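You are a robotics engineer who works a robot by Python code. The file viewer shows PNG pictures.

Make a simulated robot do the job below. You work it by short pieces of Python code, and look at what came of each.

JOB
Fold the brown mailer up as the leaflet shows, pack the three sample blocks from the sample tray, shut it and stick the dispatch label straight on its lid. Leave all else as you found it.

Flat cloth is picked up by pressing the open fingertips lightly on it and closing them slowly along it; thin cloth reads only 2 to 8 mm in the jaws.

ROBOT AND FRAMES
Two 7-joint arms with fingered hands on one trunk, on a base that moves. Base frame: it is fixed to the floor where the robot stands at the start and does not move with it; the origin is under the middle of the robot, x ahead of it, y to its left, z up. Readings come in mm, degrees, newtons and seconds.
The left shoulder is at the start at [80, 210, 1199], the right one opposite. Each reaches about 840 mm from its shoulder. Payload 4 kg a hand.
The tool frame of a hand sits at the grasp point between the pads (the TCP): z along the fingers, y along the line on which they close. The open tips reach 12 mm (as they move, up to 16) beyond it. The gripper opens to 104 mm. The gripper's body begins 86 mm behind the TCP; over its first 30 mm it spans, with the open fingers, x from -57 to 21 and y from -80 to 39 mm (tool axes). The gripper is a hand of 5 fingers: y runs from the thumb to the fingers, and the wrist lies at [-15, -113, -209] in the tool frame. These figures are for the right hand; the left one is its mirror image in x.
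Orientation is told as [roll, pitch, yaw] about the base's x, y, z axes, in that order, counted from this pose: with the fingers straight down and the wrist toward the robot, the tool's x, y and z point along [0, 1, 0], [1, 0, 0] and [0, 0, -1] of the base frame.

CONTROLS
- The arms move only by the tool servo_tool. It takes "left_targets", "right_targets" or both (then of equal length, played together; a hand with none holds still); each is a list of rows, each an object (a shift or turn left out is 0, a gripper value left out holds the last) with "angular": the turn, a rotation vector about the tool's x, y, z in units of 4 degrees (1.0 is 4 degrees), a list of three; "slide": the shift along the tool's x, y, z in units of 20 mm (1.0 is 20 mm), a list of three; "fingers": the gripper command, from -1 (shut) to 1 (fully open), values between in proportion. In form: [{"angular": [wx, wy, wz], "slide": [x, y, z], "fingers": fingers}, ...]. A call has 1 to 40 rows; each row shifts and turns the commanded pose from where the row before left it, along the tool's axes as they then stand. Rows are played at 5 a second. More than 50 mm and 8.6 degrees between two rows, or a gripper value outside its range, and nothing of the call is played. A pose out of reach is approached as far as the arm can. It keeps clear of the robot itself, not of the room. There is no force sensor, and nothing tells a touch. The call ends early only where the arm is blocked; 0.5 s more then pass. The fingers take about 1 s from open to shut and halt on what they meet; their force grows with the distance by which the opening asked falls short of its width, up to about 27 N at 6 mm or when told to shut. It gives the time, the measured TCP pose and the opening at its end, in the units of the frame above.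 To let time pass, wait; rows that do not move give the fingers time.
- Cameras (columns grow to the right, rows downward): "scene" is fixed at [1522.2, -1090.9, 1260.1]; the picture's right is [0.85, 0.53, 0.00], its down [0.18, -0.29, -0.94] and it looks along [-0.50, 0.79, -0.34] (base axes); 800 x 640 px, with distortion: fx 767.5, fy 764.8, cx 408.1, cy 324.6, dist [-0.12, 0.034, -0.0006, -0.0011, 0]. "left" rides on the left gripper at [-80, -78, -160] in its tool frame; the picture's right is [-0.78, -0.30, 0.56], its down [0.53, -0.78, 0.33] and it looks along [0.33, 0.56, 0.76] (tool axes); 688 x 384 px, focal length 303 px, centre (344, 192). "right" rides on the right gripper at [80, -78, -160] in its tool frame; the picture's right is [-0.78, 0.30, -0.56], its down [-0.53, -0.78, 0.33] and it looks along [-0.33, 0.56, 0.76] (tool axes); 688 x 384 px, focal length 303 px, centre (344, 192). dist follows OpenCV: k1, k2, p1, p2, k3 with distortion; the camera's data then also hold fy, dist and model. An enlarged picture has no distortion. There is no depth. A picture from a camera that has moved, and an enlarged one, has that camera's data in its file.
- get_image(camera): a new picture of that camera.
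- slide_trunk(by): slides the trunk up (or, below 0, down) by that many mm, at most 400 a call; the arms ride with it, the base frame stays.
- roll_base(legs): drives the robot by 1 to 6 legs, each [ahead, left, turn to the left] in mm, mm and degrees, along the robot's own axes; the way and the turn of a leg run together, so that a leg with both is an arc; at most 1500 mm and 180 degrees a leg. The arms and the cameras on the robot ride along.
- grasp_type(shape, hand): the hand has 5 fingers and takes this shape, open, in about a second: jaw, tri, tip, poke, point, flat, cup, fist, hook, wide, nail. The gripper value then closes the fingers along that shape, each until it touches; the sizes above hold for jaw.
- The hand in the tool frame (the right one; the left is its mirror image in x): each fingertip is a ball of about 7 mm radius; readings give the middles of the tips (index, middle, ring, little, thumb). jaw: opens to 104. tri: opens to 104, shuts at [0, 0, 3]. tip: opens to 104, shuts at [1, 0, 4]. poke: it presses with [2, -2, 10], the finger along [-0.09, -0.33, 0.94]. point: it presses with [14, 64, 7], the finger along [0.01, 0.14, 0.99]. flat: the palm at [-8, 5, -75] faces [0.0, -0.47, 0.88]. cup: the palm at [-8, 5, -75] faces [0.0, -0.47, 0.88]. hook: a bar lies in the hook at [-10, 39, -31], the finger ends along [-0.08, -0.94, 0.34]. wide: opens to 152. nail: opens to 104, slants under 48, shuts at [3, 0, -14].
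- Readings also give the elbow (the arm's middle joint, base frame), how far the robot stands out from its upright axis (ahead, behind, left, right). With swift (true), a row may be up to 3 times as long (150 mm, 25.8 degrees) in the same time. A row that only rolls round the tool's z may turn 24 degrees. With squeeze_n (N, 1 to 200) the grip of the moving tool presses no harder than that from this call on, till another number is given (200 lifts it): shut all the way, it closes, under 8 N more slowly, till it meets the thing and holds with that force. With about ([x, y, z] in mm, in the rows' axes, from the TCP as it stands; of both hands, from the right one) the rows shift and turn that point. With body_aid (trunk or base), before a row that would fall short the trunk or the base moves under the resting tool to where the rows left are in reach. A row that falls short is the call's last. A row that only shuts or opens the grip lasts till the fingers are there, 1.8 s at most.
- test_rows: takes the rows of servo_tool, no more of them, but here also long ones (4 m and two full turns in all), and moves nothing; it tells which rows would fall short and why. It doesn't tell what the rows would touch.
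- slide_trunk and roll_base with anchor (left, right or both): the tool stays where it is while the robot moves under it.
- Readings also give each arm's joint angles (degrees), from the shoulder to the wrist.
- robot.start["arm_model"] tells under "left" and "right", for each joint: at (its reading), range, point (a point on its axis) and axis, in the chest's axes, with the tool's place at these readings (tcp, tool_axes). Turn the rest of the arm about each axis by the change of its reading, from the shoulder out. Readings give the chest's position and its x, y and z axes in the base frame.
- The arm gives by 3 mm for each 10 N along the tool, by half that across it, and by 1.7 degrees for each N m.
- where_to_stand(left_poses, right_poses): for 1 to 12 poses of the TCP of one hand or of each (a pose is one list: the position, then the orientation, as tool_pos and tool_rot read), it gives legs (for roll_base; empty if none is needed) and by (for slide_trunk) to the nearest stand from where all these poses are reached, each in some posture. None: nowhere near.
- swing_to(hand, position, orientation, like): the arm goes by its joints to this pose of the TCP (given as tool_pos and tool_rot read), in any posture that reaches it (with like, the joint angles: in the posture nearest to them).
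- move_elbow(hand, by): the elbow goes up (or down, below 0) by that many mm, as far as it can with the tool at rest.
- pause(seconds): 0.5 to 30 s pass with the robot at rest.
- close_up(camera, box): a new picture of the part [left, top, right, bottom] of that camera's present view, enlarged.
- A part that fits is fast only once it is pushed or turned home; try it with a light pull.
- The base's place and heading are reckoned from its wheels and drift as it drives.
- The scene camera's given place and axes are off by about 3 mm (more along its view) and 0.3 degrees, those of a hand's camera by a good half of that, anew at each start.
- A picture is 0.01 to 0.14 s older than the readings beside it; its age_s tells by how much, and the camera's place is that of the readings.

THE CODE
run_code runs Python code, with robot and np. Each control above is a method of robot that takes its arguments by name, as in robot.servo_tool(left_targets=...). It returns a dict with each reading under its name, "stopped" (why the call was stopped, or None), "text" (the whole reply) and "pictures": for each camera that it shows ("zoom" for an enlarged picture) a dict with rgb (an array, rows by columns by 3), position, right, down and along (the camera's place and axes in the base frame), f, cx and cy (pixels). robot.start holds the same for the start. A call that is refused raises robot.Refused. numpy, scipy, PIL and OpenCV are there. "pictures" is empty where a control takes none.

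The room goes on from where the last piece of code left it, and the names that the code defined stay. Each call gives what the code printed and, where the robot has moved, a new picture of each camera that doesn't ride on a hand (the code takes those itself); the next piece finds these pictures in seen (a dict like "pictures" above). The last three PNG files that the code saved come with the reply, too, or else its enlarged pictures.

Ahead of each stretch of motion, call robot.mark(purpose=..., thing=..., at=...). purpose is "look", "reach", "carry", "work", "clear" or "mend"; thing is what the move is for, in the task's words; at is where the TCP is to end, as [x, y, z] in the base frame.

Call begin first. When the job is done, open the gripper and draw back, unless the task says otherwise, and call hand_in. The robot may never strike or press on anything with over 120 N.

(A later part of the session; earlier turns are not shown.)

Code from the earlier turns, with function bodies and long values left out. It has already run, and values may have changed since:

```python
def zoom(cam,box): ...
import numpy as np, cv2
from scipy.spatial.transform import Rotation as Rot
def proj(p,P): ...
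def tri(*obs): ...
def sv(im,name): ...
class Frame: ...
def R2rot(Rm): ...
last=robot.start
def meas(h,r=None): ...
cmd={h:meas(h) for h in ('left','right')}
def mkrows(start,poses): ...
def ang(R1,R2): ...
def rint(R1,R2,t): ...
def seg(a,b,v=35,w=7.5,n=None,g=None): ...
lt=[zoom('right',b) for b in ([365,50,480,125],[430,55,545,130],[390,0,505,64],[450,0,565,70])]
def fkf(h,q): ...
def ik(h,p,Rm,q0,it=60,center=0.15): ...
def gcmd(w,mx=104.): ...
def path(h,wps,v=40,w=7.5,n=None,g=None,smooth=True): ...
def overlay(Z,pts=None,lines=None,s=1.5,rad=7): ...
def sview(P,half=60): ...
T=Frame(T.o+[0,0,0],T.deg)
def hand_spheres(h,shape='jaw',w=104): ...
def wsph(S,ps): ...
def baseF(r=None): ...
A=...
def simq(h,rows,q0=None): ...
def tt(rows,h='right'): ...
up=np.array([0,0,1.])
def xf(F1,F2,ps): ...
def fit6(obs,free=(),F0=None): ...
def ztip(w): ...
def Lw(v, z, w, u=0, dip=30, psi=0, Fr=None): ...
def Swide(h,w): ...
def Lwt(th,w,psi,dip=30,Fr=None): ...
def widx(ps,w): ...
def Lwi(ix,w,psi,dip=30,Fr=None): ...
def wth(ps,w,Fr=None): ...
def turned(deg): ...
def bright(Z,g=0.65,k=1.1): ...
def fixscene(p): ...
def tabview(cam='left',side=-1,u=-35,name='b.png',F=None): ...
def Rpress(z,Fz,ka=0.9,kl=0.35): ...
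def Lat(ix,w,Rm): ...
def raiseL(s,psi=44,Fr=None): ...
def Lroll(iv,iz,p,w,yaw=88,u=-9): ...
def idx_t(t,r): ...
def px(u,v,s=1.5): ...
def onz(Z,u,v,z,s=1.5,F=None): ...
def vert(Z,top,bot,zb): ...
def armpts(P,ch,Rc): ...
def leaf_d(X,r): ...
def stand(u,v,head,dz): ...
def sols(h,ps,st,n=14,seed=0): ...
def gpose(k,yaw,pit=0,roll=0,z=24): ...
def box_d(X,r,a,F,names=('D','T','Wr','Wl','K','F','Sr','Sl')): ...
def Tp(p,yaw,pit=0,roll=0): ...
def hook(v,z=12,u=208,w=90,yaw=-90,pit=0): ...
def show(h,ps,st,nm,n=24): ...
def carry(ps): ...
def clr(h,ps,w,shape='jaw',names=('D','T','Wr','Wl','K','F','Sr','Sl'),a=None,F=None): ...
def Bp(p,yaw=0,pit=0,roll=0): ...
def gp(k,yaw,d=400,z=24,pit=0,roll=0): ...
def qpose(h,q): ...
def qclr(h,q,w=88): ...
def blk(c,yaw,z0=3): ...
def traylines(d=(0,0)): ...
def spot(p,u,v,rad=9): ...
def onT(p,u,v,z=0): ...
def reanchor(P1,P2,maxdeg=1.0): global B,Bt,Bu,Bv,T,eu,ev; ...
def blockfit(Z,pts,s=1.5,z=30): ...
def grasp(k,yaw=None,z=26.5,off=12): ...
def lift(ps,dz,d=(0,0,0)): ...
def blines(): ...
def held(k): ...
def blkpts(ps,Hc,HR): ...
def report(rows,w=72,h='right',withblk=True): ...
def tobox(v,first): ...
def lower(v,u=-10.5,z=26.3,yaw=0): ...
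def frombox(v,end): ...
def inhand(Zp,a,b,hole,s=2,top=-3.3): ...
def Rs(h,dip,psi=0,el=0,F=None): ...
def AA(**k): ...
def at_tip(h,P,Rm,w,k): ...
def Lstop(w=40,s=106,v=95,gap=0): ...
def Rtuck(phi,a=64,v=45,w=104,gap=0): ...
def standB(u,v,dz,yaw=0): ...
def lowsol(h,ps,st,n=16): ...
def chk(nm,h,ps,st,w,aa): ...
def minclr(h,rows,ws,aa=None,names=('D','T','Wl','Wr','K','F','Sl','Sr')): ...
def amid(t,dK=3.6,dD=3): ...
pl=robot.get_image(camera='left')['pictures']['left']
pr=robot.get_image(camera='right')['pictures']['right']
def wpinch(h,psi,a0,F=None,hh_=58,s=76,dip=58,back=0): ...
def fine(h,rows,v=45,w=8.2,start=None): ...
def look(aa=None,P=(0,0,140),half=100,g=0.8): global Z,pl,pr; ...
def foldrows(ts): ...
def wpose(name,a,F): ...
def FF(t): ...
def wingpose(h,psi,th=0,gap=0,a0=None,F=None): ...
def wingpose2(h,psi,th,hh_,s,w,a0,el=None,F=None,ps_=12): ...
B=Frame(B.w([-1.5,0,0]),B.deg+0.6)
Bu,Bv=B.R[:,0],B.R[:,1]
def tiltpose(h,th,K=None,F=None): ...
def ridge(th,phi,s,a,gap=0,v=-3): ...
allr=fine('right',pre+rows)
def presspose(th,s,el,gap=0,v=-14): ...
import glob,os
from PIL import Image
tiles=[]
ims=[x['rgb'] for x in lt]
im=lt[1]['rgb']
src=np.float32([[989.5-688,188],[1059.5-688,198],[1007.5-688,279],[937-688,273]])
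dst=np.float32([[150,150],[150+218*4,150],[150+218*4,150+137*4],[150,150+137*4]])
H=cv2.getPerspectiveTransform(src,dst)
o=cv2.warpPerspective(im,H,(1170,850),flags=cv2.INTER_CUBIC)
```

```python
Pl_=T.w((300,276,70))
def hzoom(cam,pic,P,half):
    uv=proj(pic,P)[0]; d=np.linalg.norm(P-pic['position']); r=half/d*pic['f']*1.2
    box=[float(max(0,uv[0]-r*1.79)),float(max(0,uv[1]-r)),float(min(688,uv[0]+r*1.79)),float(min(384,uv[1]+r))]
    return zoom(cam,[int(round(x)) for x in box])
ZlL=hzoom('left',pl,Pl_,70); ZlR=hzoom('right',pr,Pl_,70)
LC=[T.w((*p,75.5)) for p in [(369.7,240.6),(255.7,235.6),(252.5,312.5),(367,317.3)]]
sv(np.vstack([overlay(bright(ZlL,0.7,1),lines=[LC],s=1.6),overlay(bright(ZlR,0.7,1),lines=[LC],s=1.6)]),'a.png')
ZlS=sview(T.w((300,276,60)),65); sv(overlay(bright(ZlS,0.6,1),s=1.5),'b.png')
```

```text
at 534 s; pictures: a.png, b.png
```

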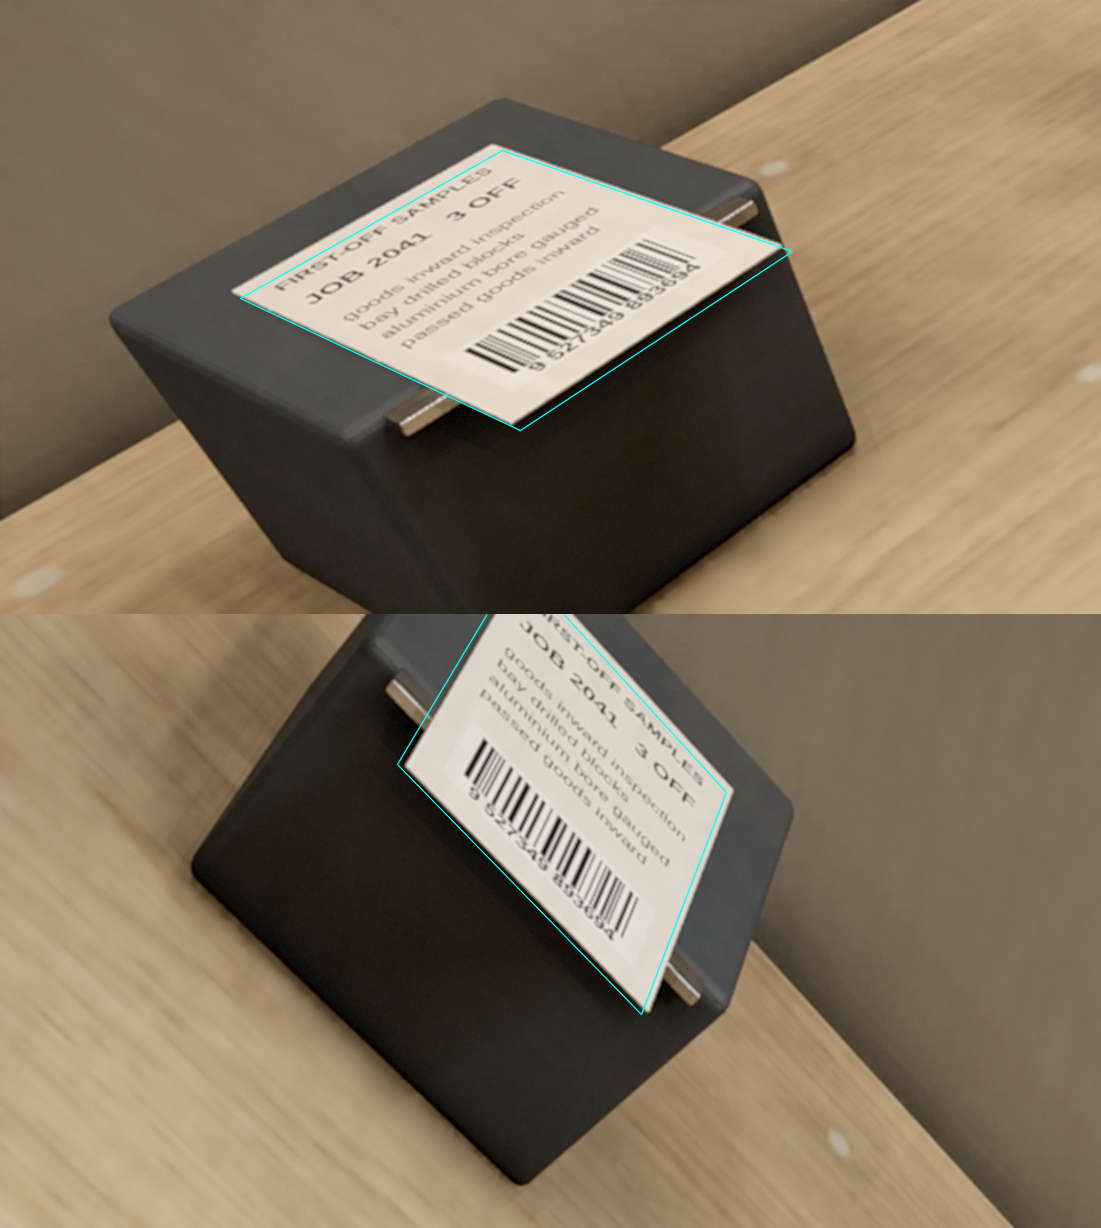

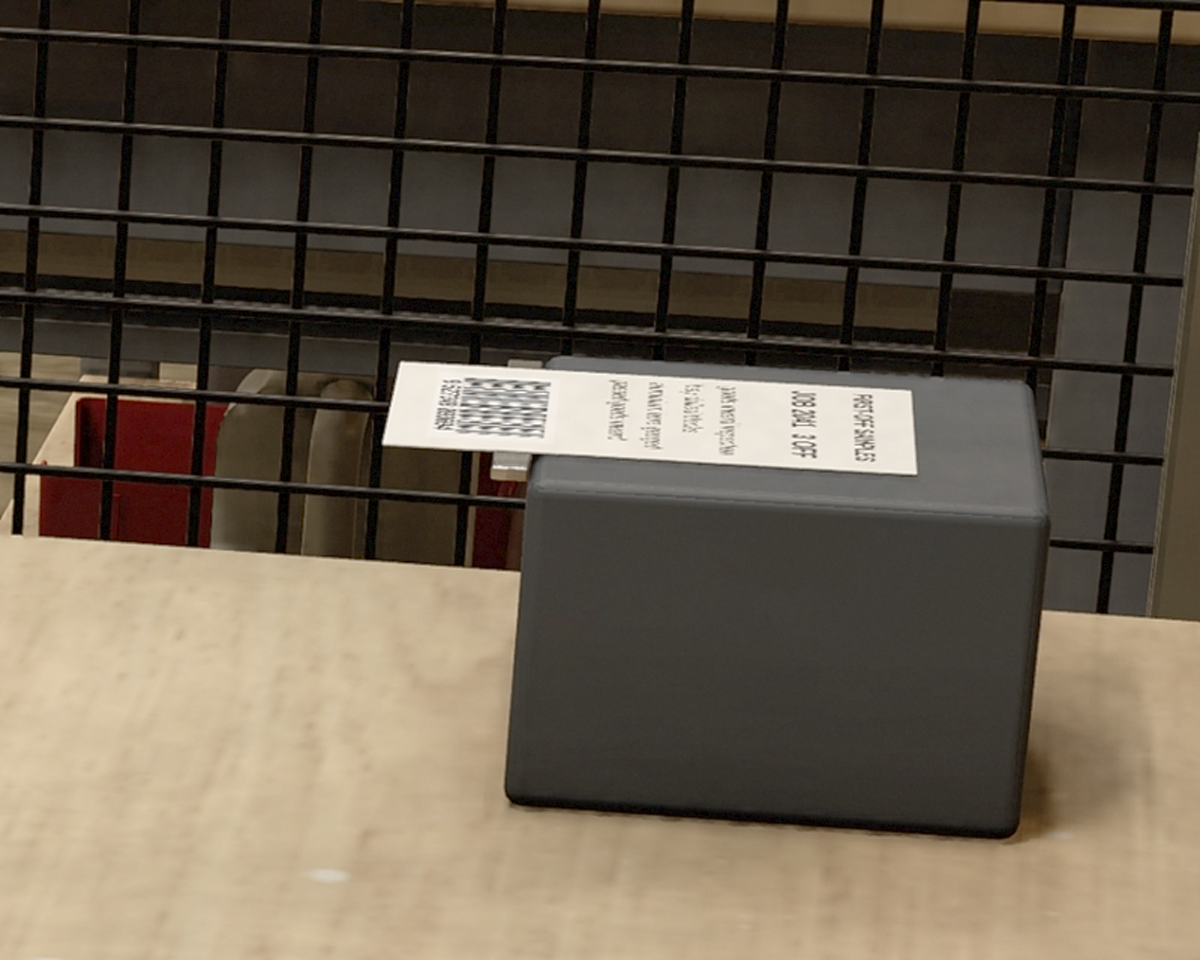

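```python
def o_(p,u,v,s): return (p,*px(u,v,s))
obsL={'fl':(232,290),'fr':(494,144),'nr':(786,247),'nl':(513,424),'barR':(757,203),'barL':(404,427)}
obsR={'fr':(734,175),'nr':(651,397),'nl':(405,152),'barR':(695,380),'barL':(392,68)}
obsS={'nr':(382,444),'fr':(917,474),'nl':(400,362),'fl':(912,391),'barR':(492,467)}
LAB={}
for k in obsL:
    o=[o_(ZlL,*obsL[k],1.6)]
    if k in obsR: o.append(o_(ZlR,*obsR[k],1.6))
    if len(o)==2:
        X,e=tri(*o); print(k,'LR',T.l(X).round(1),e)
    if k in obsS: o.append(o_(ZlS,*obsS[k],1.5))
    if len(o)>1:
        X,e=tri(*o); print(k,'all',T.l(X).round(1),e); LAB[k]=T.l(X)
for k in obsS: print(k,'scene on z76',onz(ZlS,*obsS[k],76).round(1))
for k in obsL: print(k,'left on z76',onz(ZlL,*obsL[k],76,s=1.6).round(1))
for k in obsR: print(k,'right on z76',onz(ZlR,*obsR[k],76,s=1.6).round(1))
print(T.l(baseF().o),baseF().deg-T.deg, T.l(np.array(last['chest position'])), T.l(B.o),B.deg-T.deg)
```

```text
fl all [367.3 317.4  76.8] [0.8, 0.8]
fr LR [378.  238.3  74.3] [0.1, 0.1]
fr all [370.3 240.4  77. ] [1.1, 0.8, 0.6]
nr LR [261.7 233.4  74.2] [0.4, 0.4]
nr all [256.2 235.3  76.7] [1.0, 1.0, 0.6]
nl LR [260.1 310.6  72.9] [0.2, 0.2]
nl all [253.  311.8  76.5] [1.1, 1.0, 0.4]
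barR LR [281.8 225.3  75.4] [0.1, 0.1]
barR all [280.7 225.6  75.7] [0.4, 0.1, 0.4]
barL LR [284.7 323.6  71.7] [0.1, 0.1]
barL all [284.7 323.6  71.7] [0.1, 0.1]
nr scene on z76 [255.6 236.4  76. ]
fr scene on z76 [369.9 242.4  76. ]
nl scene on z76 [252.5 313.3  76. ]
fl scene on z76 [366.9 317.8  76. ]
barR scene on z76 [280.6 222.9  76. ]
fl left on z76 [371.5 316.6  76. ]
fr left on z76 [373.8 240.   76. ]
nr left on z76 [257.5 235.7  76. ]
nl left on z76 [254.9 312.3  76. ]
barR left on z76 [280.7 225.8  76. ]
barL left on z76 [276.5 325.9  76. ]
fr right on z76 [373.4 239.1  76. ]
nr right on z76 [258.8 234.   76. ]
nl right on z76 [253.3 310.9  76. ]
barR right on z76 [280.3 225.6  76. ]
barL right on z76 [275.2 323.7  76. ]
[-539.3  239.9 -798. ] 4.374069282721198 [-535.   236.8  486.3] [-70.9 266.8   0. ] 4.505925131799067
at 534 s; pictures: none, as the robot has not moved
```

```python
p_,R_=meas('right'); Wp=p_+R_@np.array([-15,-113,-209.])
Z=sview(Wp+R_@np.array([0,30,50.]),110)
ch=np.array(last['chest position']); Rc=np.array(last['chest axes']).T
_,_,Pj,Aj=fkf('right',last['right_joint angles']); Pj=ch+Pj@Rc.T; Aj=Aj@Rc.T
def circ(c,ax,r):
    e1=np.cross(ax,[0.1,0.2,1]); e1/=np.linalg.norm(e1); e2=np.cross(ax,e1); return [c+r*(np.cos(t)*e1+np.sin(t)*e2) for t in np.linspace(0,2*np.pi,30)]
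print(np.linalg.norm(Pj[5]-Wp))
sv(overlay(bright(Z,0.7,1),lines=[circ(Wp+Aj[5]*d,Aj[5],35) for d in (-35,35)]+[circ(Wp+Aj[6]*70,Aj[6],38)],s=1.5),'b.png')
```

```text
4.897997330657527
at 534 s; pictures: b.png
```

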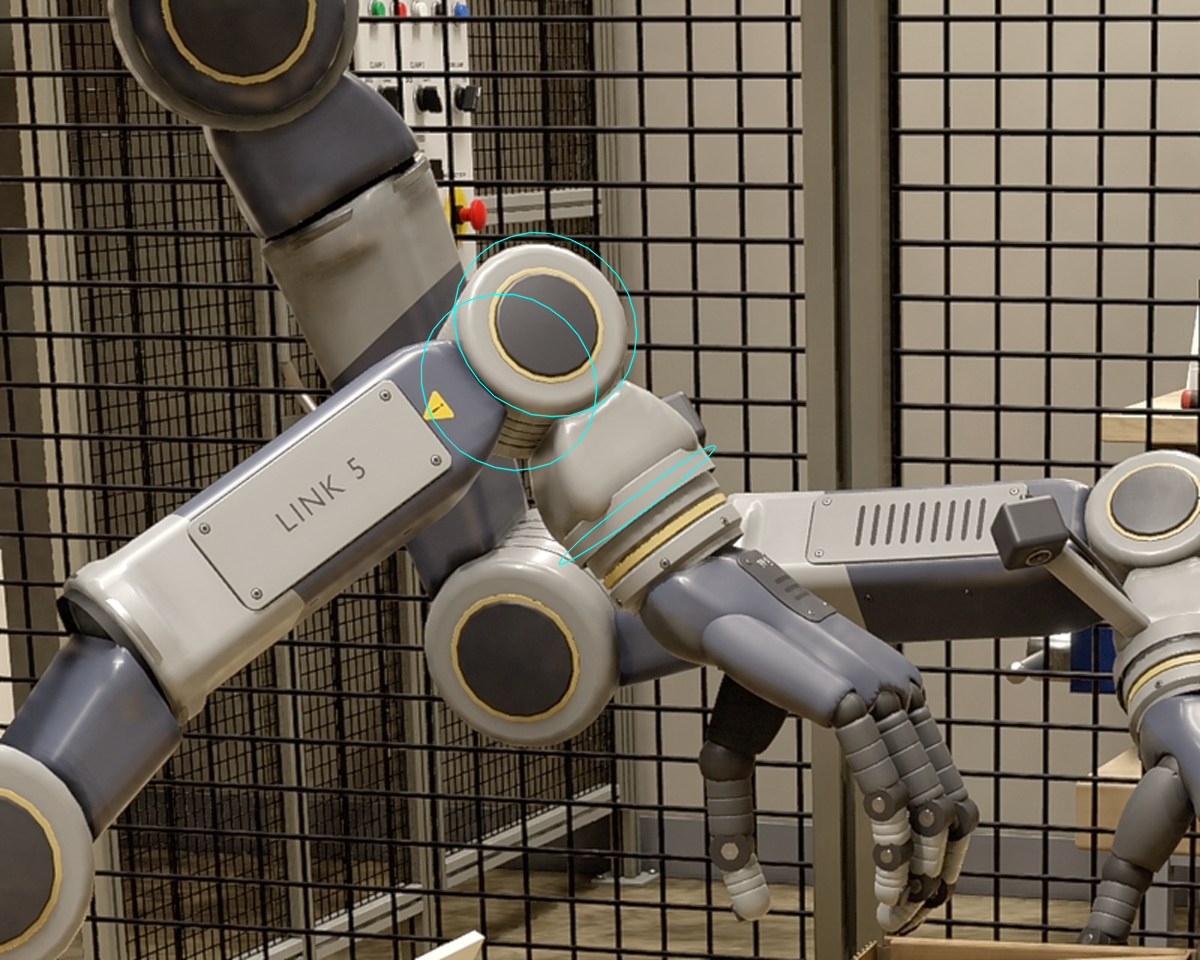

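```python
Lf=Frame(T.w([256.2,235.3,0]),T.deg+2.5); ZLAB=76.5
def Rpin(al,psi):   # in a local frame
    R0=np.array([[0,1.,0],[0,0,1],[1,0,0]]).T   # x left, y up, z ahead
    return Rot.from_euler('z',psi,degrees=True).as_matrix()@Rot.from_euler('y',al,degrees=True).as_matrix()@R0
PSI=35; PIN=np.array([9.5,14,0])
def pickpose(du=0,dv=0,dz=0,al=25,psi=PSI): 
    Rl=Rpin(al,psi); return (Lf.w(PIN+[du,dv,ZLAB+dz])-Lf.R@Rl@np.array([0,-0.5,3.3]),Lf.R@Rl)
# label in hand (assumed square to y)
Rlab_t=Rpin(0,PSI).T; plab_t=np.array([0,-0.5,3.3])-Rlab_t@PIN      # label frame in tool: origin near-right corner
def laypose(beta,dz=0,far=(57.5,-58.5,106.0),Rt=None,pt=None,yaw=0):
    Rt=Rlab_t if Rt is None else Rt; pt=plab_t if pt is None else pt
    Rl=B.R@Rot.from_euler('z',yaw,degrees=True).as_matrix()@Rot.from_euler('y',beta,degrees=True).as_matrix(); o=B.w(np.array(far)+[0,0,dz])-Rl@np.array([114.3,0,0])
    Rm=Rl@Rt.T; return (o-Rm@pt,Rm)
def evalst(h,ps,st,q0,w=20):
    ch,Rc=st; q,e,ea,P=ik(h,Rc.T@(ps[0]-ch),Rc.T@ps[1],q0,it=80)
    Ap=armpts(P,ch,Rc); Q=T.l(Ap[:,:3]); tz=(Q[:,2]-Ap[:,3])[Q[:,0]>-250].min(initial=999)
    return q,'q%s e%.0f elb%s tab%d box%d'%(q.round(),e,T.l(ch+Rc@P[3]).round(),tz,box_d(Ap[:,:3],Ap[:,3],A,B))
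A.update(D=92.5,T=87.5,F=88,Wl=90,Wr=90)
q0=last['right_joint angles']
for (u,v,hd,dz) in [(-538,240,4.4,-150),(-538,240,4.4,-100),(-480,240,4.4,-100),(-480,240,4.4,-60),(-470,240,4.4,0),(-480,240,20,-40),(-500,200,25,-40),(-490,180,30,0),(-480,200,25,60)]:
    st=stand(u,v,hd,dz); q,s1=evalst('right',pickpose(),st,q0); q2,s2=evalst('right',laypose(22),st,q)
    print((u,v,hd,dz),'\n  pick',s1,'\n  lay ',s2)
print(clr('right',pickpose(),30),clr('right',laypose(22),2))
print(B.l(laypose(22)[0]))
```

```text
(-538, 240, 4.4, -150) 
  pick q[ 13.  66. -82.  26.  40.  35.  31.] e0 elb[-181.  -22.  152.] tab18 box53 
  lay  q[  75.   59. -131.  126.   95.   47.  -44.] e0 elb[-373. -217.  135.] tab72 box62
(-538, 240, 4.4, -100) 
  pick q[  3.  63. -80.   8.  37.  46.  35.] e0 elb[-182.   23.  188.] tab19 box46 
  lay  q[  74.   57. -138.  118.   85.   52.  -36.] e0 elb[-370. -211.  175.] tab72 box62
(-480, 240, 4.4, -100) 
  pick q[ 22.  56. -83.  43.  44.  33.  16.] e0 elb[-160.  -58.  158.] tab18 box60 
  lay  q[  74.   59. -147.  124.   82.   64.  -42.] e33 elb[-308. -218.  189.] tab86 box54
(-480, 240, 4.4, -60) 
  pick q[ 17.  53. -81.  32.  41.  40.  20.] e0 elb[-160.  -35.  186.] tab18 box56 
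  lay  q[  77.   55. -147.  117.   76.   65.  -37.] e57 elb[-323. -212.  210.] tab95 box50
(-470, 240, 4.4, 0) 
  pick q[  6.  50. -76.  13.  37.  52.  24.] e0 elb[-153.   11.  231.] tab18 box50 
  lay  q[  83.   50. -147.  106.   66.   67.  -30.] e106 elb[-342. -200.  246.] tab86 box53
(-480, 240, 20, -40) 
  pick q[  -2.   32.   40.   48.   98.  -52. -121.] e0 elb[-208.  136.  125.] tab18 box-14 
  lay  q[  52.  -50.   -6.  115.  116.  -72. -111.] e0 elb[-544.  195.  208.] tab72 box62
(-500, 200, 25, -40) 
  pick q[  -1.   34.   42.   45.   99.  -50. -124.] e0 elb[-208.  121.  131.] tab18 box-4 
  lay  q[  55.  -51.  -12.  114.  115.  -66. -116.] e0 elb[-557.  161.  212.] tab72 box62
(-490, 180, 30, 0) 
  pick q[  -1.   34.   56.   42.   95.  -56. -131.] e0 elb[-194.  132.  172.] tab18 box0 
  lay  q[  62.  -52.  -10.  106.  118.  -73. -123.] e0 elb[-533.  163.  257.] tab72 box62
(-480, 200, 25, 60) 
  pick q[   9.   40.   59.   15.   90.  -64. -149.] e0 elb[-152.  110.  251.] tab19 box24 
  lay  q[  61.  -45.   -9.   92.  117.  -80. -127.] e0 elb[-506.  172.  287.] tab72 box62
{'D': 45, 'T': 166, 'Wr': 44, 'Wl': 165, 'K': 36, 'F': 172, 'Sr': 41, 'Sl': 173} {'D': 21, 'T': 22, 'Wr': 39, 'Wl': 137, 'K': 92, 'F': 14, 'Sr': 37, 'Sl': 146}
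[-42.  -46.4 146.7]
at 534 s; pictures: none, as the robot has not moved
```

```python
DZ=-190
st=(np.array(last['chest position'])+[0,0,DZ],np.array(last['chest axes']).T)
def posrot(ps): return [float(x) for x in ps[0]]+[float(x) for x in R2rot(ps[1])]
def Rpinl(tilt=25,yaw=0,roll=0):
    R0=np.array([[1.,0,0],[0,-1,0],[0,0,-1]]).T
    return B.R@Rot.from_euler('z',yaw,degrees=True).as_matrix()@Rot.from_euler('x',roll,degrees=True).as_matrix()@Rot.from_euler('y',-tilt,degrees=True).as_matrix()@R0
def pinpose(u=50,v=-38,z=116,w=30,**k): return at_tip('left',B.w((u,v,z)),Rpinl(**k),w,0)
print(robot.where_to_stand(right_poses=[posrot(pickpose()),posrot(laypose(22))],left_poses=[posrot(pinpose())])['text'][:400])
for qq in ([13,66,-82,26,40,35,31],[0,50,-40,30,20,30,20],[0,40,0,30,0,20,0]):
    for nm,ps in (('pick',pickpose()),('pre',pickpose(-32,-22,8)),('lay',laypose(22))):
        q,s=evalst('right',ps,st,qq); print(nm,s)
for tl in (15,25,35):
    q,s=evalst('left',pinpose(tilt=tl),st,last['left_joint angles']); print('pin',tl,s)
pre=pickpose(-32,-22,8); hi=(pre[0]-up*DZ,pre[1])
rows=path('right',[(cmd['right'][0]+up*50+Bu*20-Bv*20,rint(cmd['right'][1],hi[1],0.12)),hi],v=45,w=8)
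print(len(rows),tt(rows))
for x,o in zip(rows,simq('right',rows)): print(T.l(x[0]).round(),o[0].round(),round(o[1]))
```

```text
legs: [[75.0, 0.0, 0.0], [0.0, 0.0, 15.0]]
by: -200.0
pick q[ 11.  62. -72.  24.  29.  36.  32.] e0 elb[-184.  -15.  150.] tab18 box52
pre q[ 23.  58. -75.  43.  29.  29.  28.] e0 elb[-210.  -65.  134.] tab26 box61
lay q[  73.   58. -135.  124.   91.   50.  -42.] e0 elb[-362. -218.  152.] tab72 box62
pick q[  9.  59. -55.  24.   7.  35.  38.] e0 elb[-194.   -3.  131.] tab18 box49
pre q[ 20.  53. -59.  43.   5.  28.  40.] e0 elb[-223.  -47.  107.] tab26 box61
lay q[  74.   58. -135.  124.   91.   50.  -42.] e0 elb[-364. -218.  150.] tab72 box62
pick q[  6.  57. -40.  24. -10.  35.  43.] e0 elb[-201.   11.  119.] tab19 box47
pre q[ 17.  50. -48.  43. -12.  28.  47.] e0 elb[-230.  -32.   93.] tab27 box61
lay q[  74.   58. -135.  124.   91.   50.  -42.] e0 elb[-365. -217.  149.] tab72 box62
pin 15 q[ 20.  72. -62.  84.  78. -76. -39.] e0 elb[-223.  584.  195.] tab140 box116
pin 25 q[ 22.  67. -61.  93.  67. -74. -39.] e0 elb[-236.  587.  171.] tab116 box111
pin 35 q[ 22.  60. -59. 101.  54. -73. -41.] e0 elb[-253.  580.  136.] tab115 box102
10 every row is in reach
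[-119.  245.  184.] [-28.  10. -11. 116. -21. -90.  30.] 0
[-88. 239. 204.] [-25.  10.  -8. 117. -17. -82.  24.] 0
[-48. 237. 213.] [-21.  10.  -6. 114. -12. -71.  18.] 0
[ -8. 235. 222.] [-18.  12.  -3. 110.  -6. -60.  11.] 0
[ 32. 234. 231.] [-14.  14.  -2. 104.   3. -49.   3.] 0
[ 72. 232. 240.] [-10.  17.  -2.  97.  15. -39.  -9.] 0
[112. 230. 249.] [ -4.  21.  -4.  87.  33. -30. -26.] 0
[152. 228. 258.] [  4.  27. -12.  76.  61. -24. -50.] 0
[192. 226. 267.] [  4.  35. -10.  62.  96. -25. -86.] 0
[232. 225. 276.] [  -3.   45.    9.   43.  108.  -39. -111.] 0
at 534 s; pictures: scene
```

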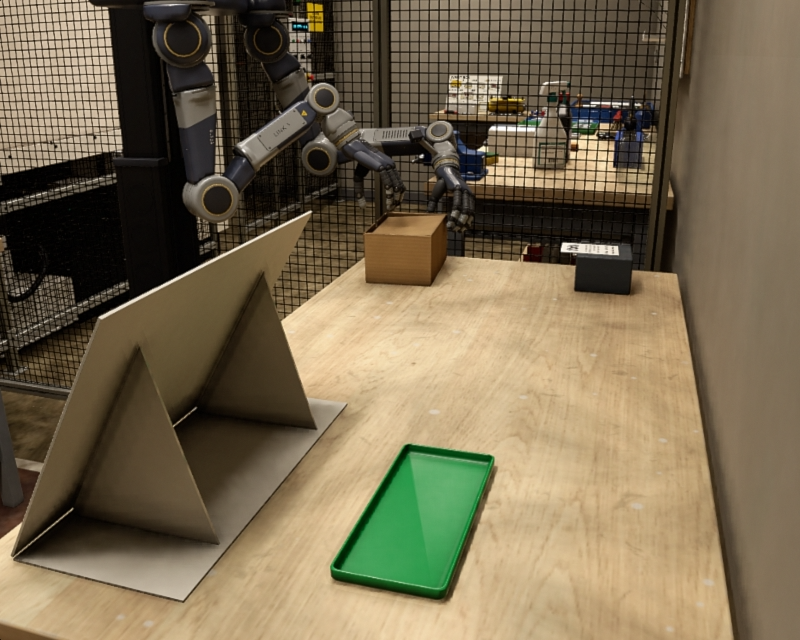

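```python
for nm,kw in (('pick',dict(right_poses=[posrot(pickpose())])),('pick30',dict(right_poses=[posrot(pickpose(psi=30))])),('pre',dict(right_poses=[posrot(pre)])),('lay',dict(right_poses=[posrot(laypose(22))])),('pin',dict(left_poses=[posrot(pinpose())])),('pick+lay',dict(right_poses=[posrot(pickpose()),posrot(laypose(22))]))):
    print(nm,robot.where_to_stand(**kw)['text'][:400].replace('\n',' '))
for dz in (150,190,230):
    ps=pickpose(); hi2=(ps[0]+up*dz,ps[1]); rows=path('right',[(cmd['right'][0]+up*50+Bu*20-Bv*20,rint(cmd['right'][1],hi2[1],0.12)),hi2],v=45,w=8)
    r=robot.test_rows(right_targets=mkrows(cmd['right'],rows)); print(dz,r['text'][:500].split('\n')[0])
print([k for k in last.keys()])
print({k:last[k] for k in last if 'trunk' in k or 'chest' in k})
print({k:v for k,v in robot.start.items() if k not in('pictures','arm_model','text')}.keys())
```

```text
pick legs: [[75.0, 0.0, 0.0]] by: -300.0
pick30 legs: [[75.0, 0.0, 0.0]] by: -300.0
pre legs: [[75.0, 0.0, 0.0]] by: -200.0
lay legs: [] by: 0.0
pin legs: [] by: 0.0
pick+lay legs: [[75.0, 0.0, 0.0], [0.0, 0.0, 15.0]] by: -200.0
150 every row is in reach
190 every row is in reach
230 every row is in reach
['stopped', 'text', 'time', 'left_tool_pos', 'left_tool_rot', 'left_grip_width', 'left_shape', 'left_fingertips', 'left_joint angles', 'left_elbow', 'right_tool_pos', 'right_tool_rot', 'right_grip_width', 'right_shape', 'right_fingertips', 'right_joint angles', 'right_elbow', "right joints allow a turn about the tool's z of", 'trunk travel left (down, up)', 'robot x, y, heading', 'stands out', 'chest position', 'chest axes', 'pictures']
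{'trunk travel left (down, up)': [-658.0, 182.0], 'chest position': [222.3, 97.7, 1284.3], 'chest axes': [[0.93, 0.3676, -0.0022], [-0.3676, 0.93, -0.0006], [0.0018, 0.0014, 1.0]]}
dict_keys(['stopped', 'time', 'left_tool_pos', 'left_tool_rot', 'left_grip_width', 'left_shape', 'left_fingertips', 'left_joint angles', 'left_elbow', 'right_tool_pos', 'right_tool_rot', 'right_grip_width', 'right_shape', 'right_fingertips', 'right_joint angles', 'right_elbow', 'trunk travel left (down, up)', 'robot x, y, heading', 'stands out', 'chest position', 'chest axes'])
at 534 s; pictures: scene
```

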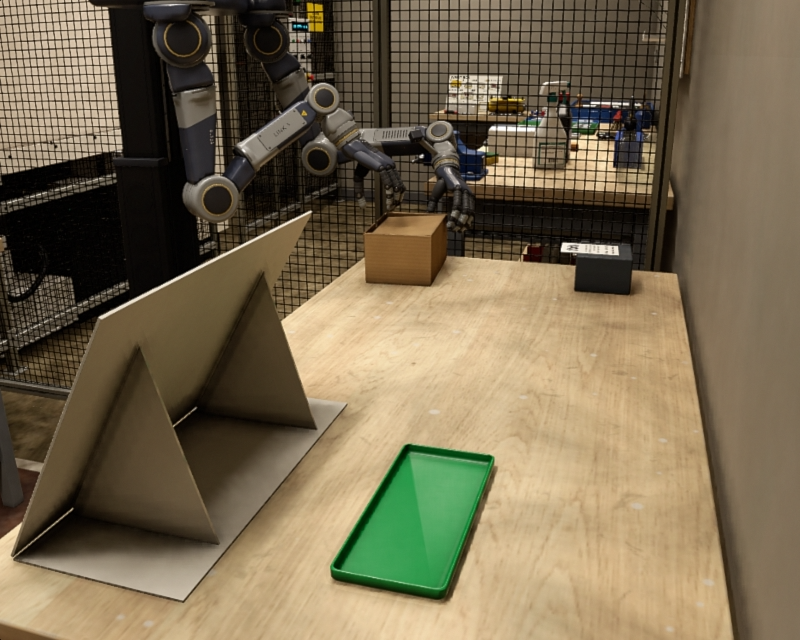

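```python
def shift(rows,dz): return [(x[0]+up*dz,x[1],None) for x in rows]
def segs(P,v=45,w=8):
    out=[]
    for a,b in zip(P,P[1:]): out+=seg(a,b,v=v,w=w)
    return out
pk=pickpose(); lay=laypose(22)
up1=(pk[0]+up*25-Lf.R[:,0]*8,pk[1]); up2=(pk[0]+up*85-Lf.R[:,0]*35,rint(pk[1],lay[1],0.5)); up3=(B.w((190,-46,205)),lay[1]); lay_hi=laypose(22,dz=50)
rows0=path('right',[(cmd['right'][0]+up*50+Bu*20-Bv*20,rint(cmd['right'][1],hi[1],0.12)),hi],v=45,w=8)
rowsB=segs([pre,pk,up1,up2,up3,lay_hi,lay])
allrows=rows0+shift(rowsB,-DZ); print(len(allrows),tt(allrows))
sq=simq('right',allrows)
for i,(x,o) in enumerate(zip(allrows,sq)):
    d=up*(DZ if i>=len(rows0)-1 else 0)
    Ap=armpts(o[2]+d,np.zeros(3),np.eye(3)); Q=T.l(Ap[:,:3]); 
    dt=(np.where(Q[:,0]>-201,Q[:,2],np.hypot(Q[:,0]+201,np.where(Q[:,2]>0,Q[:,2],np.minimum(0,Q[:,2]+40))))-Ap[:,3]).min()
    hc=clr('right',(x[0]+d,x[1]),20); n=min(hc,key=hc.get)
    print(T.l(x[0]+d).round(),o[0].round(),round(o[1]),'elb',T.l(o[2][3]+d).round(),'tab %d box %d'%(dt,box_d(Ap[:,:3],Ap[:,3],A,B)),n,hc[n])
```

```text
25 every row is in reach
[-119.  245.  184.] [-28.  10. -11. 116. -21. -90.  30.] 0 elb [-412.   47.  188.] tab 227 box 181 F 67
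[-88. 239. 204.] [-25.  10.  -8. 117. -17. -82.  24.] 0 elb [-412.   46.  188.] tab 227 box 186 D 88
[-48. 237. 213.] [-21.  10.  -6. 114. -12. -71.  18.] 0 elb [-411.   46.  188.] tab 226 box 179 D 94
[ -8. 235. 222.] [-18.  12.  -3. 110.  -6. -60.  11.] 0 elb [-405.   47.  189.] tab 222 box 172 D 99
[ 32. 234. 231.] [-14.  14.  -2. 104.   3. -49.   3.] 0 elb [-393.   48.  190.] tab 215 box 164 D 107
[ 72. 232. 240.] [-10.  17.  -2.  97.  15. -39.  -9.] 0 elb [-376.   49.  194.] tab 205 box 156 D 126
[112. 230. 249.] [ -4.  21.  -4.  87.  33. -30. -26.] 0 elb [-352.   44.  200.] tab 194 box 143 D 147
[152. 228. 258.] [  4.  27. -12.  76.  61. -24. -50.] 0 elb [-322.   30.  211.] tab 188 box 135 Sr 151
[192. 226. 267.] [  4.  35. -10.  62.  96. -25. -86.] 0 elb [-288.   30.  229.] tab 189 box 132 Sr 141
[232. 225.  86.] [  -3.   45.    9.   43.  108.  -39. -111.] 0 elb [-248.   61.   69.] tab 20 box 43 Sr 3
[263. 248.  78.] [  -7.   55.   22.   24.  105.  -43. -123.] 0 elb [-214.   87.  109.] tab 18 box 18 K 36
[255. 248. 103.] [ -10.   52.   24.   35.   97.  -41. -113.] 0 elb [-225.   95.   98.] tab 43 box 12 K 28
[241. 247. 133.] [ -12.   49.   25.   45.   92.  -39. -102.] 0 elb [-238.  103.   87.] tab 39 box 6 D 21
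[228. 246. 163.] [-15.  47.  26.  53.  88. -37. -92.] 0 elb [-248.  108.   80.] tab 37 box 5 D 33
[193. 243. 177.] [-17.  41.  25.  66.  83. -36. -82.] 0 elb [-276.  108.   57.] tab 27 box 6 Sr 29
[157. 239. 191.] [-20.  35.  25.  77.  79. -34. -72.] 0 elb [-303.  105.   40.] tab 30 box 14 Sr 32
[122. 236. 205.] [-22.  29.  25.  87.  75. -33. -63.] 0 elb [-329.   99.   26.] tab 33 box 19 Sr 37
[ 84. 233. 204.] [-25.  22.  26.  96.  73. -31. -58.] 0 elb [-361.   88.   12.] tab 44 box 30 Sr 36
[ 45. 230. 202.] [-27.  15.  26. 104.  71. -29. -53.] 0 elb [-394.   72.    2.] tab 57 box 31 Sr 36
[  6. 227. 201.] [-29.   8.  26. 112.  70. -27. -50.] 0 elb [-429.   52.   -3.] tab 74 box 30 Sr 42
[-32. 224. 199.] [-31.  -1.  25. 119.  70. -23. -47.] 0 elb [-465.   27.   -3.] tab 96 box 34 Sr 44
[-71. 220. 198.] [-33. -10.  23. 125.  71. -17. -47.] 0 elb [-502.   -3.    4.] tab 115 box 54 F 61
[-109.  217.  197.] [-36. -20.  21. 131.  77. -10. -53.] 0 elb [-539.  -40.   21.] tab 125 box 81 F 61
[-109.  217.  172.] [-26. -22.  12. 127. 106. -13. -85.] 0 elb [-556.  -29.   25.] tab 101 box 69 F 36
[-109.  217.  147.] [ -8. -23.  -1. 124. 114. -21. -96.] 0 elb [-575.    3.   28.] tab 77 box 62 F 12
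at 534 s; pictures: scene
```

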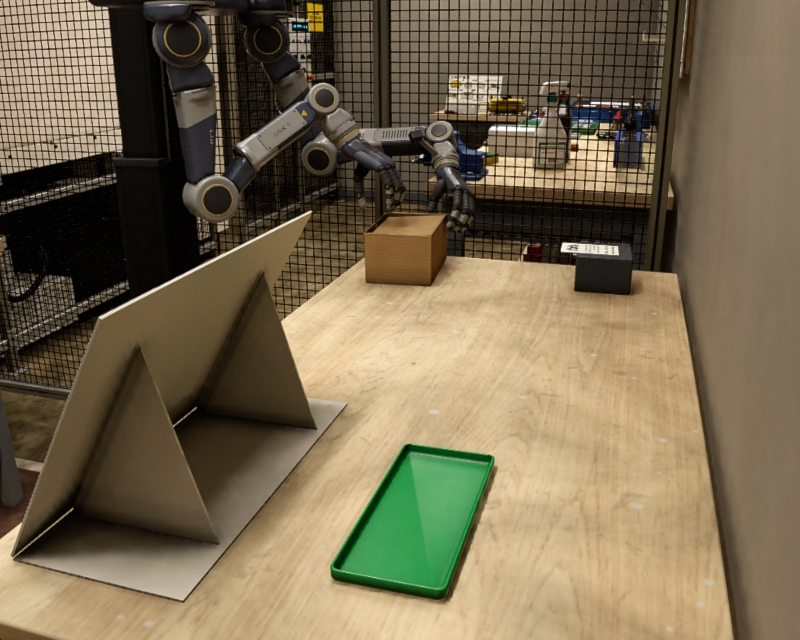

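```python
pre=pickpose(-14,-36,6); hi=(pre[0]-up*DZ,pre[1])
qg,s=evalst('right',pre,st,[20,53,-59,43,5,28,40]); print(s,clr('right',pre,36))
c=cmd['right']; r1=(c[0]+up*30+Bu*5,c[1])
qa=simq('right',[r1])[0][0]
for t in np.linspace(0,1,9):
    q=qa+(qg-qa)*t; ps,Ap=qpose('right',q); X,r_=wsph(hand_spheres('right','jaw',50),ps)
    pl_,Apl=qpose('left',last['left_joint angles']); Xl,rl=wsph(hand_spheres('left','jaw',62),pl_); Xl=np.vstack([Xl,Apl[:,:3]]); rl=np.r_[rl,Apl[:,3]]
    XX=np.vstack([X,Ap[:,:3]]); rr_=np.r_[r_,Ap[:,3]]
    dl=(np.linalg.norm(XX[:,None]-Xl[None],axis=2)-rr_[:,None]-rl[None]).min()
    print(q.round(),qclr('right',q,50),'left %d'%dl)
c=cmd['left']; l1=(c[0]+Bu*12+Bv*14+up*30,c[1])
q=np.array(last['left_joint angles'],float)
for dz in (0,-50,-100,-150,-190):
    q,s=evalst('left',l1,(np.array(last['chest position'])+[0,0,dz],st[1]),q); print(dz,s)
# carry in the positive wrist branch
rowsB=segs([pre,pk,up1,up2,up3,lay_hi,lay])
for x,o in zip(rowsB,simq('right',shift(rowsB,-DZ),q0=qg)):
    d=up*DZ; Ap=armpts(o[2]+d,np.zeros(3),np.eye(3)); Q=T.l(Ap[:,:3]); 
    dt=(np.where(Q[:,0]>-201,Q[:,2],np.hypot(Q[:,0]+201,np.where(Q[:,2]>0,Q[:,2],np.minimum(0,Q[:,2]+40))))-Ap[:,3]).min()
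    hc=clr('right',x,20); n=min(hc,key=hc.get)
    print(T.l(x[0]).round(),o[0].round(),round(o[1]),'elb',T.l(o[2][3]+d).round(),'tab %d box %d leaf %d'%(dt,box_d(Ap[:,:3],Ap[:,3],A,B),leaf_d(Ap[:,:3],Ap[:,3])),n,hc[n])
```

```text
q[ 17.  56. -57.  34.   3.  32.  43.] e0 elb[-210.  -39.  120.] tab24 box81 {'D': 32, 'T': 153, 'Wr': 30, 'Wl': 194, 'K': 23, 'F': 158, 'Sr': 21, 'Sl': 203}
[-32.  15. -11. 112. -21. -98.  34.] (array([-129.,  259.,  178.]), 481, 66, 167) left 128
[-25.  20. -16. 102. -18. -81.  35.] (array([-65., 309., 187.]), 475, 69, 170) left 61
[-19.  25. -22.  93. -15. -65.  36.] (array([ -6., 349., 199.]), 466, 72, 177) left 26
[-13.  30. -28.  83. -12. -49.  37.] (array([ 48., 375., 212.]), 452, 86, 186) left 12
[ -7.  35. -34.  73.  -9. -33.  38.] (array([ 99., 384., 224.]), 434, 121, 194) left 40
[ -1.  41. -40.  63.  -6. -16.  39.] (array([146., 372., 235.]), 414, 124, 201) left 69
[  5.  46. -46.  54.  -3.  -0.  40.] (array([189., 340., 245.]), 391, 123, 210) left 114
[ 11.  51. -51.  44.  -0.  16.  41.] (array([225., 285., 258.]), 366, 117, 216) left 149
[ 17.  56. -57.  34.   3.  32.  43.] (array([250., 211., 274.]), 342, 146, 208) left 215
0 q[ 33.  36. -41.  68.  67. -76. -27.] e0 elb[-351.  561.  234.] tab187 box130
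-50 q[ 40.  44. -54.  74.  76. -74. -18.] e0 elb[-341.  603.  212.] tab187 box130
-100 q[ 44.  53. -61.  78.  84. -73. -11.] e0 elb[-329.  637.  198.] tab180 box130
-150 q[ 44.  61. -63.  80.  90. -73.  -5.] e0 elb[-316.  658.  184.] tab170 box130
-190 q[ 44.  67. -63.  81.  94. -74.  -1.] e0 elb[-306.  668.  170.] tab161 box130
[263. 248.  78.] [  8.  58. -53.  24.   5.  35.  39.] 0 elb [-195.   -1.  129.] tab 18 box 49 leaf 339 K 36
[255. 248. 103.] [ 13.  57. -54.  35.   3.  28.  41.] 0 elb [-201.  -20.  125.] tab 43 box 50 leaf 321 K 28
[241. 247. 133.] [ 17.  55. -54.  45.   3.  22.  43.] 0 elb [-211.  -35.  117.] tab 62 box 45 leaf 308 D 21
[228. 246. 163.] [ 19.  54. -54.  53.   4.  17.  45.] 0 elb [-219.  -45.  111.] tab 57 box 40 leaf 300 D 33
[193. 243. 177.] [ 25.  49. -55.  66.   4.  11.  45.] 0 elb [-243.  -59.   91.] tab 44 box 35 leaf 290 Sr 29
[157. 239. 191.] [ 29.  44. -56.  77.   3.   6.  45.] 0 elb [-268.  -68.   73.] tab 41 box 27 leaf 286 Sr 32
[122. 236. 205.] [ 34.  39. -58.  87.   3.   2.  45.] 0 elb [-292.  -72.   58.] tab 43 box 33 leaf 287 Sr 37
[ 84. 233. 204.] [ 41.  34. -63.  96.   2.  -1.  43.] 0 elb [-323.  -78.   44.] tab 47 box 32 leaf 292 Sr 36
[ 45. 230. 202.] [ 50.  30. -71. 104.   1.  -3.  42.] 0 elb [-355.  -83.   33.] tab 59 box 31 leaf 302 Sr 36
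[  6. 227. 201.] [ 62.  26. -82. 112.   1.  -5.  39.] 0 elb [-390.  -86.   25.] tab 76 box 30 leaf 319 Sr 42
[-32. 224. 199.] [ 78.  23. -99. 119.  -0.  -5.  37.] 0 elb [-428.  -87.   21.] tab 94 box 34 leaf 342 Sr 44
[-71. 220. 198.] [  98.   23. -119.  125.   -8.   -4.   41.] 0 elb [-469.  -90.   24.] tab 115 box 54 leaf 368 F 61
[-109.  217.  197.] [ 107.   30. -146.  134.   -9.    1.   39.] 119 elb [-490. -124.   45.] tab 139 box 109 leaf 362 F 61
[-109.  217.  172.] [ 107.   32. -143.  128.   56.    9.  -26.] 60 elb [-492. -131.   49.] tab 106 box 77 leaf 361 F 36
[-109.  217.  147.] [  85.   49. -135.  124.   84.   37.  -42.] 0 elb [-418. -203.  111.] tab 77 box 62 leaf 275 F 12
at 534 s; pictures: none, as the robot has not moved
```

```python
wait=pinpose(u=45,v=85,z=150,tilt=35,w=30); wait_hi=(wait[0]-up*DZ,wait[1])
cR=cmd['right']; cL=cmd['left']
mid=(T.w((120,205,255)),rint(cR[1],hi[1],0.62))
rr=path('right',[(cR[0]+up*40+Bu*15-Bv*20,rint(cR[1],hi[1],0.1)),mid],n=8,g=gcmd(38))
ll=path('left',[(cL[0]+Bu*10+Bv*12+up*40,cL[1]),wait_hi],n=8,v=45,w=8.2)
print(max(ang(a[1],b[1]) for a,b in zip([cL]+ll,ll)),max(np.linalg.norm(a[0]-b[0]) for a,b in zip([cL]+ll,ll)))
def armX(h,x,o,w):
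    Ap=armpts(o[2],np.zeros(3),np.eye(3)); X,r_=wsph(hand_spheres(h,'jaw',w),x); return np.vstack([X,Ap[:,:3]]),np.r_[r_,Ap[:,3]]
sr=simq('right',rr); sl=simq('left',ll)
for a,b,oa,ob in zip(rr,ll,sr,sl):
    Xa,ra=armX('right',a,oa,45); Xb,rb=armX('left',b,ob,62)
    d=(np.linalg.norm(Xa[:,None]-Xb[None],axis=2)-ra[:,None]-rb[None]).min()
    print(oa[0].round(),ob[0].round(),'Lelb',T.l(ob[2][3]).round(),'arms %d'%d,'box R %d L %d'%(box_d(Xa,ra,A,B),box_d(Xb,rb,A,B)))
qa=sr[-1][0]
for t in np.linspace(0,1,6):
    q=qa+(qg-qa)*t; ps,Ap=qpose('right',q); X,r_=wsph(hand_spheres('right','jaw',40),ps); Xa=np.vstack([X,Ap[:,:3]]); ra=np.r_[r_,Ap[:,3]]
    print(q.round(),qclr('right',q,40),'left %d'%(np.linalg.norm(Xa[:,None]-Xb[None],axis=2)-ra[:,None]-rb[None]).min())
print(tt(rr),tt(ll,'left'))
print(clr('left',wait,30))
```

```text
10.9713550158907 50.887857439102014
[-28.   9. -11. 116. -21. -89.  31.] [ 28.  34. -31.  72.  61. -81. -28.] Lelb [-348.  541.  228.] arms 136 box R 62 L 29
[-25.  10.  -8. 117. -18. -83.  25.] [ 31.  36. -37.  79.  62. -82. -31.] Lelb [-346.  556.  235.] arms 113 box R 76 L 53
[-22.  11.  -5. 115. -13. -75.  19.] [ 34.  40. -43.  85.  63. -81. -33.] Lelb [-341.  575.  246.] arms 95 box R 84 L 80
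[-19.  12.  -3. 111.  -8. -67.  13.] [ 38.  44. -49.  90.  65. -81. -36.] Lelb [-335.  596.  262.] arms 91 box R 90 L 108
[-15.  14.  -1. 107.  -1. -59.   7.] [ 40.  50. -54.  95.  68. -79. -39.] Lelb [-328.  619.  283.] arms 94 box R 96 L 138
[-12.  17.  -0. 102.   7. -52.  -1.] [ 43.  56. -58.  99.  70. -77. -43.] Lelb [-321.  640.  308.] arms 103 box R 106 L 169
[ -8.  20.   0.  96.  16. -45. -10.] [ 45.  62. -61. 103.  73. -75. -47.] Lelb [-315.  659.  336.] arms 101 box R 126 L 200
[ -4.  24.  -1.  88.  27. -39. -21.] [ 46.  67. -62. 106.  76. -73. -52.] Lelb [-312.  673.  362.] arms 103 box R 151 L 228
[ -4.  24.  -1.  88.  27. -39. -21.] (array([120., 205., 255.]), 433, 153, 203) left 103
[  0.  31. -12.  77.  23. -25.  -8.] (array([167., 227., 269.]), 427, 142, 208) left 75
[  5.  37. -23.  67.  18. -10.   5.] (array([204., 242., 282.]), 407, 138, 200) left 68
[  9.  43. -35.  56.  13.   4.  17.] (array([230., 247., 289.]), 385, 139, 202) left 85
[ 13.  50. -46.  45.   8.  18.  30.] (array([245., 239., 287.]), 363, 131, 222) left 122
[ 17.  56. -57.  34.   3.  32.  43.] (array([250., 211., 274.]), 342, 146, 208) left 176
every row is in reach every row is in reach
{'D': 38, 'T': 106, 'Wr': 168, 'Wl': 41, 'K': 43, 'F': 107, 'Sr': 177, 'Sl': 43}
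at 534 s; pictures: scene
```

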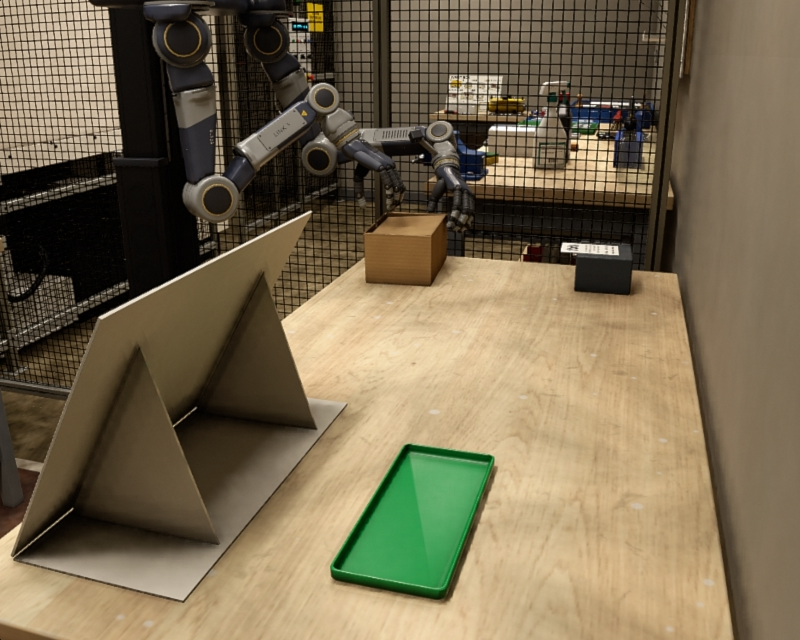

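```python
def simq2(h,rows,q0=None,center=0.0,it=25):
    q=np.array(q0 if q0 is not None else last[h+'_joint angles'],float); ch=np.array(last['chest position']); Rc=np.array(last['chest axes']).T; out=[]
    for r in rows:
        q,e,ea,P=ik(h,Rc.T@(r[0]-ch),Rc.T@r[1],q,it=it,center=center); out.append((q.copy(),e,ch+P@Rc.T))
    return out
for cen in (0,0.03,0.15):
    print(cen,simq2('right',allr[:8],q0=[-27,22,-13,113,-22,-99,30],center=cen)[-1][0].round(),'actual [-32 0 -16 112 -42 -69 47]')
    o=simq2('left',ll,center=cen)[-1]; print('   left',o[0].round(),T.l(o[2][3]).round())
def swivel(h,ps,st_,qs):
    ch,Rc=st_; out=[]
    for q0 in qs:
        q,e,ea,P=ik(h,Rc.T@(ps[0]-ch),Rc.T@ps[1],q0,it=40,center=0); out.append((q.round(),round(e),T.l(ch+Rc@P[3]).round()))
    return out
for nm,ps in (('wait',wait),('pin35',pinpose(tilt=35)),('pin25',pinpose(tilt=25)),('pin35y20',pinpose(tilt=35,yaw=20)),('pin45',pinpose(tilt=45))):
    print(nm)
    for o in swivel('left',ps,st,[[0,40,0,95,30,-100,-40],[10,45,-20,95,40,-95,-40],[20,55,-40,95,50,-85,-40]]): print('   ',o)
```

```text
0 [-29.   1. -18. 111. -42. -69.  46.] actual [-32 0 -16 112 -42 -69 47]
   left [ 28.  50. -34. 106.  59. -94. -61.] [-293.  578.  281.]
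0.03 [-33.   1. -14. 111. -42. -69.  46.] actual [-32 0 -16 112 -42 -69 47]
   left [ 35.  54. -44. 106.  64. -88. -58.] [-299.  611.  300.]
0.15 [-47.   1.   0. 111. -42. -69.  46.] actual [-32 0 -16 112 -42 -69 47]
   left [ 46.  67. -62. 106.  76. -73. -52.] [-312.  673.  362.]
wait
    (array([   5.,   44.,   -5.,  106.,   43., -108.,  -72.]), 0, array([-282.,  485.,   67.]))
    (array([  18.,   46.,  -21.,  106.,   52., -101.,  -66.]), 0, array([-287.,  535.,   75.]))
    (array([ 31.,  52., -39., 106.,  61., -91., -59.]), 0, array([-296.,  595.,  100.]))
pin35
    (array([ -9.,  41., -14., 101.,  31., -93., -63.]), 0, array([-289.,  442.,   59.]))
    (array([  3.,  45., -30., 101.,  38., -88., -56.]), 0, array([-277.,  487.,   71.]))
    (array([ 15.,  52., -47., 101.,  47., -81., -48.]), 0, array([-263.,  541.,  100.]))
pin25
    (array([ -9.,  47., -12.,  93.,  36., -99., -59.]), 0, array([-266.,  437.,   79.]))
    (array([  2.,  50., -27.,  93.,  45., -94., -53.]), 0, array([-256.,  483.,   91.]))
    (array([ 12.,  57., -44.,  93.,  55., -86., -46.]), 0, array([-245.,  535.,  119.]))
pin35y20
    (array([-14.,  40., -18., 105.,  10., -93., -42.]), 0, array([-297.,  427.,   54.]))
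    (array([ -2.,  44., -35., 105.,  18., -91., -33.]), 0, array([-276.,  471.,   70.]))
    (array([ 10.,  53., -52., 105.,  27., -86., -22.]), 0, array([-253.,  524.,  105.]))
pin45
    (array([ -8.,  35., -16., 107.,  26., -85., -68.]), 0, array([-318.,  446.,   39.]))
    (array([  5.,  38., -33., 107.,  31., -81., -60.]), 0, array([-304.,  490.,   51.]))
    (array([ 18.,  46., -51., 107.,  38., -74., -50.]), 0, array([-286.,  544.,   80.]))
at 534 s; pictures: none, as the robot has not moved
```

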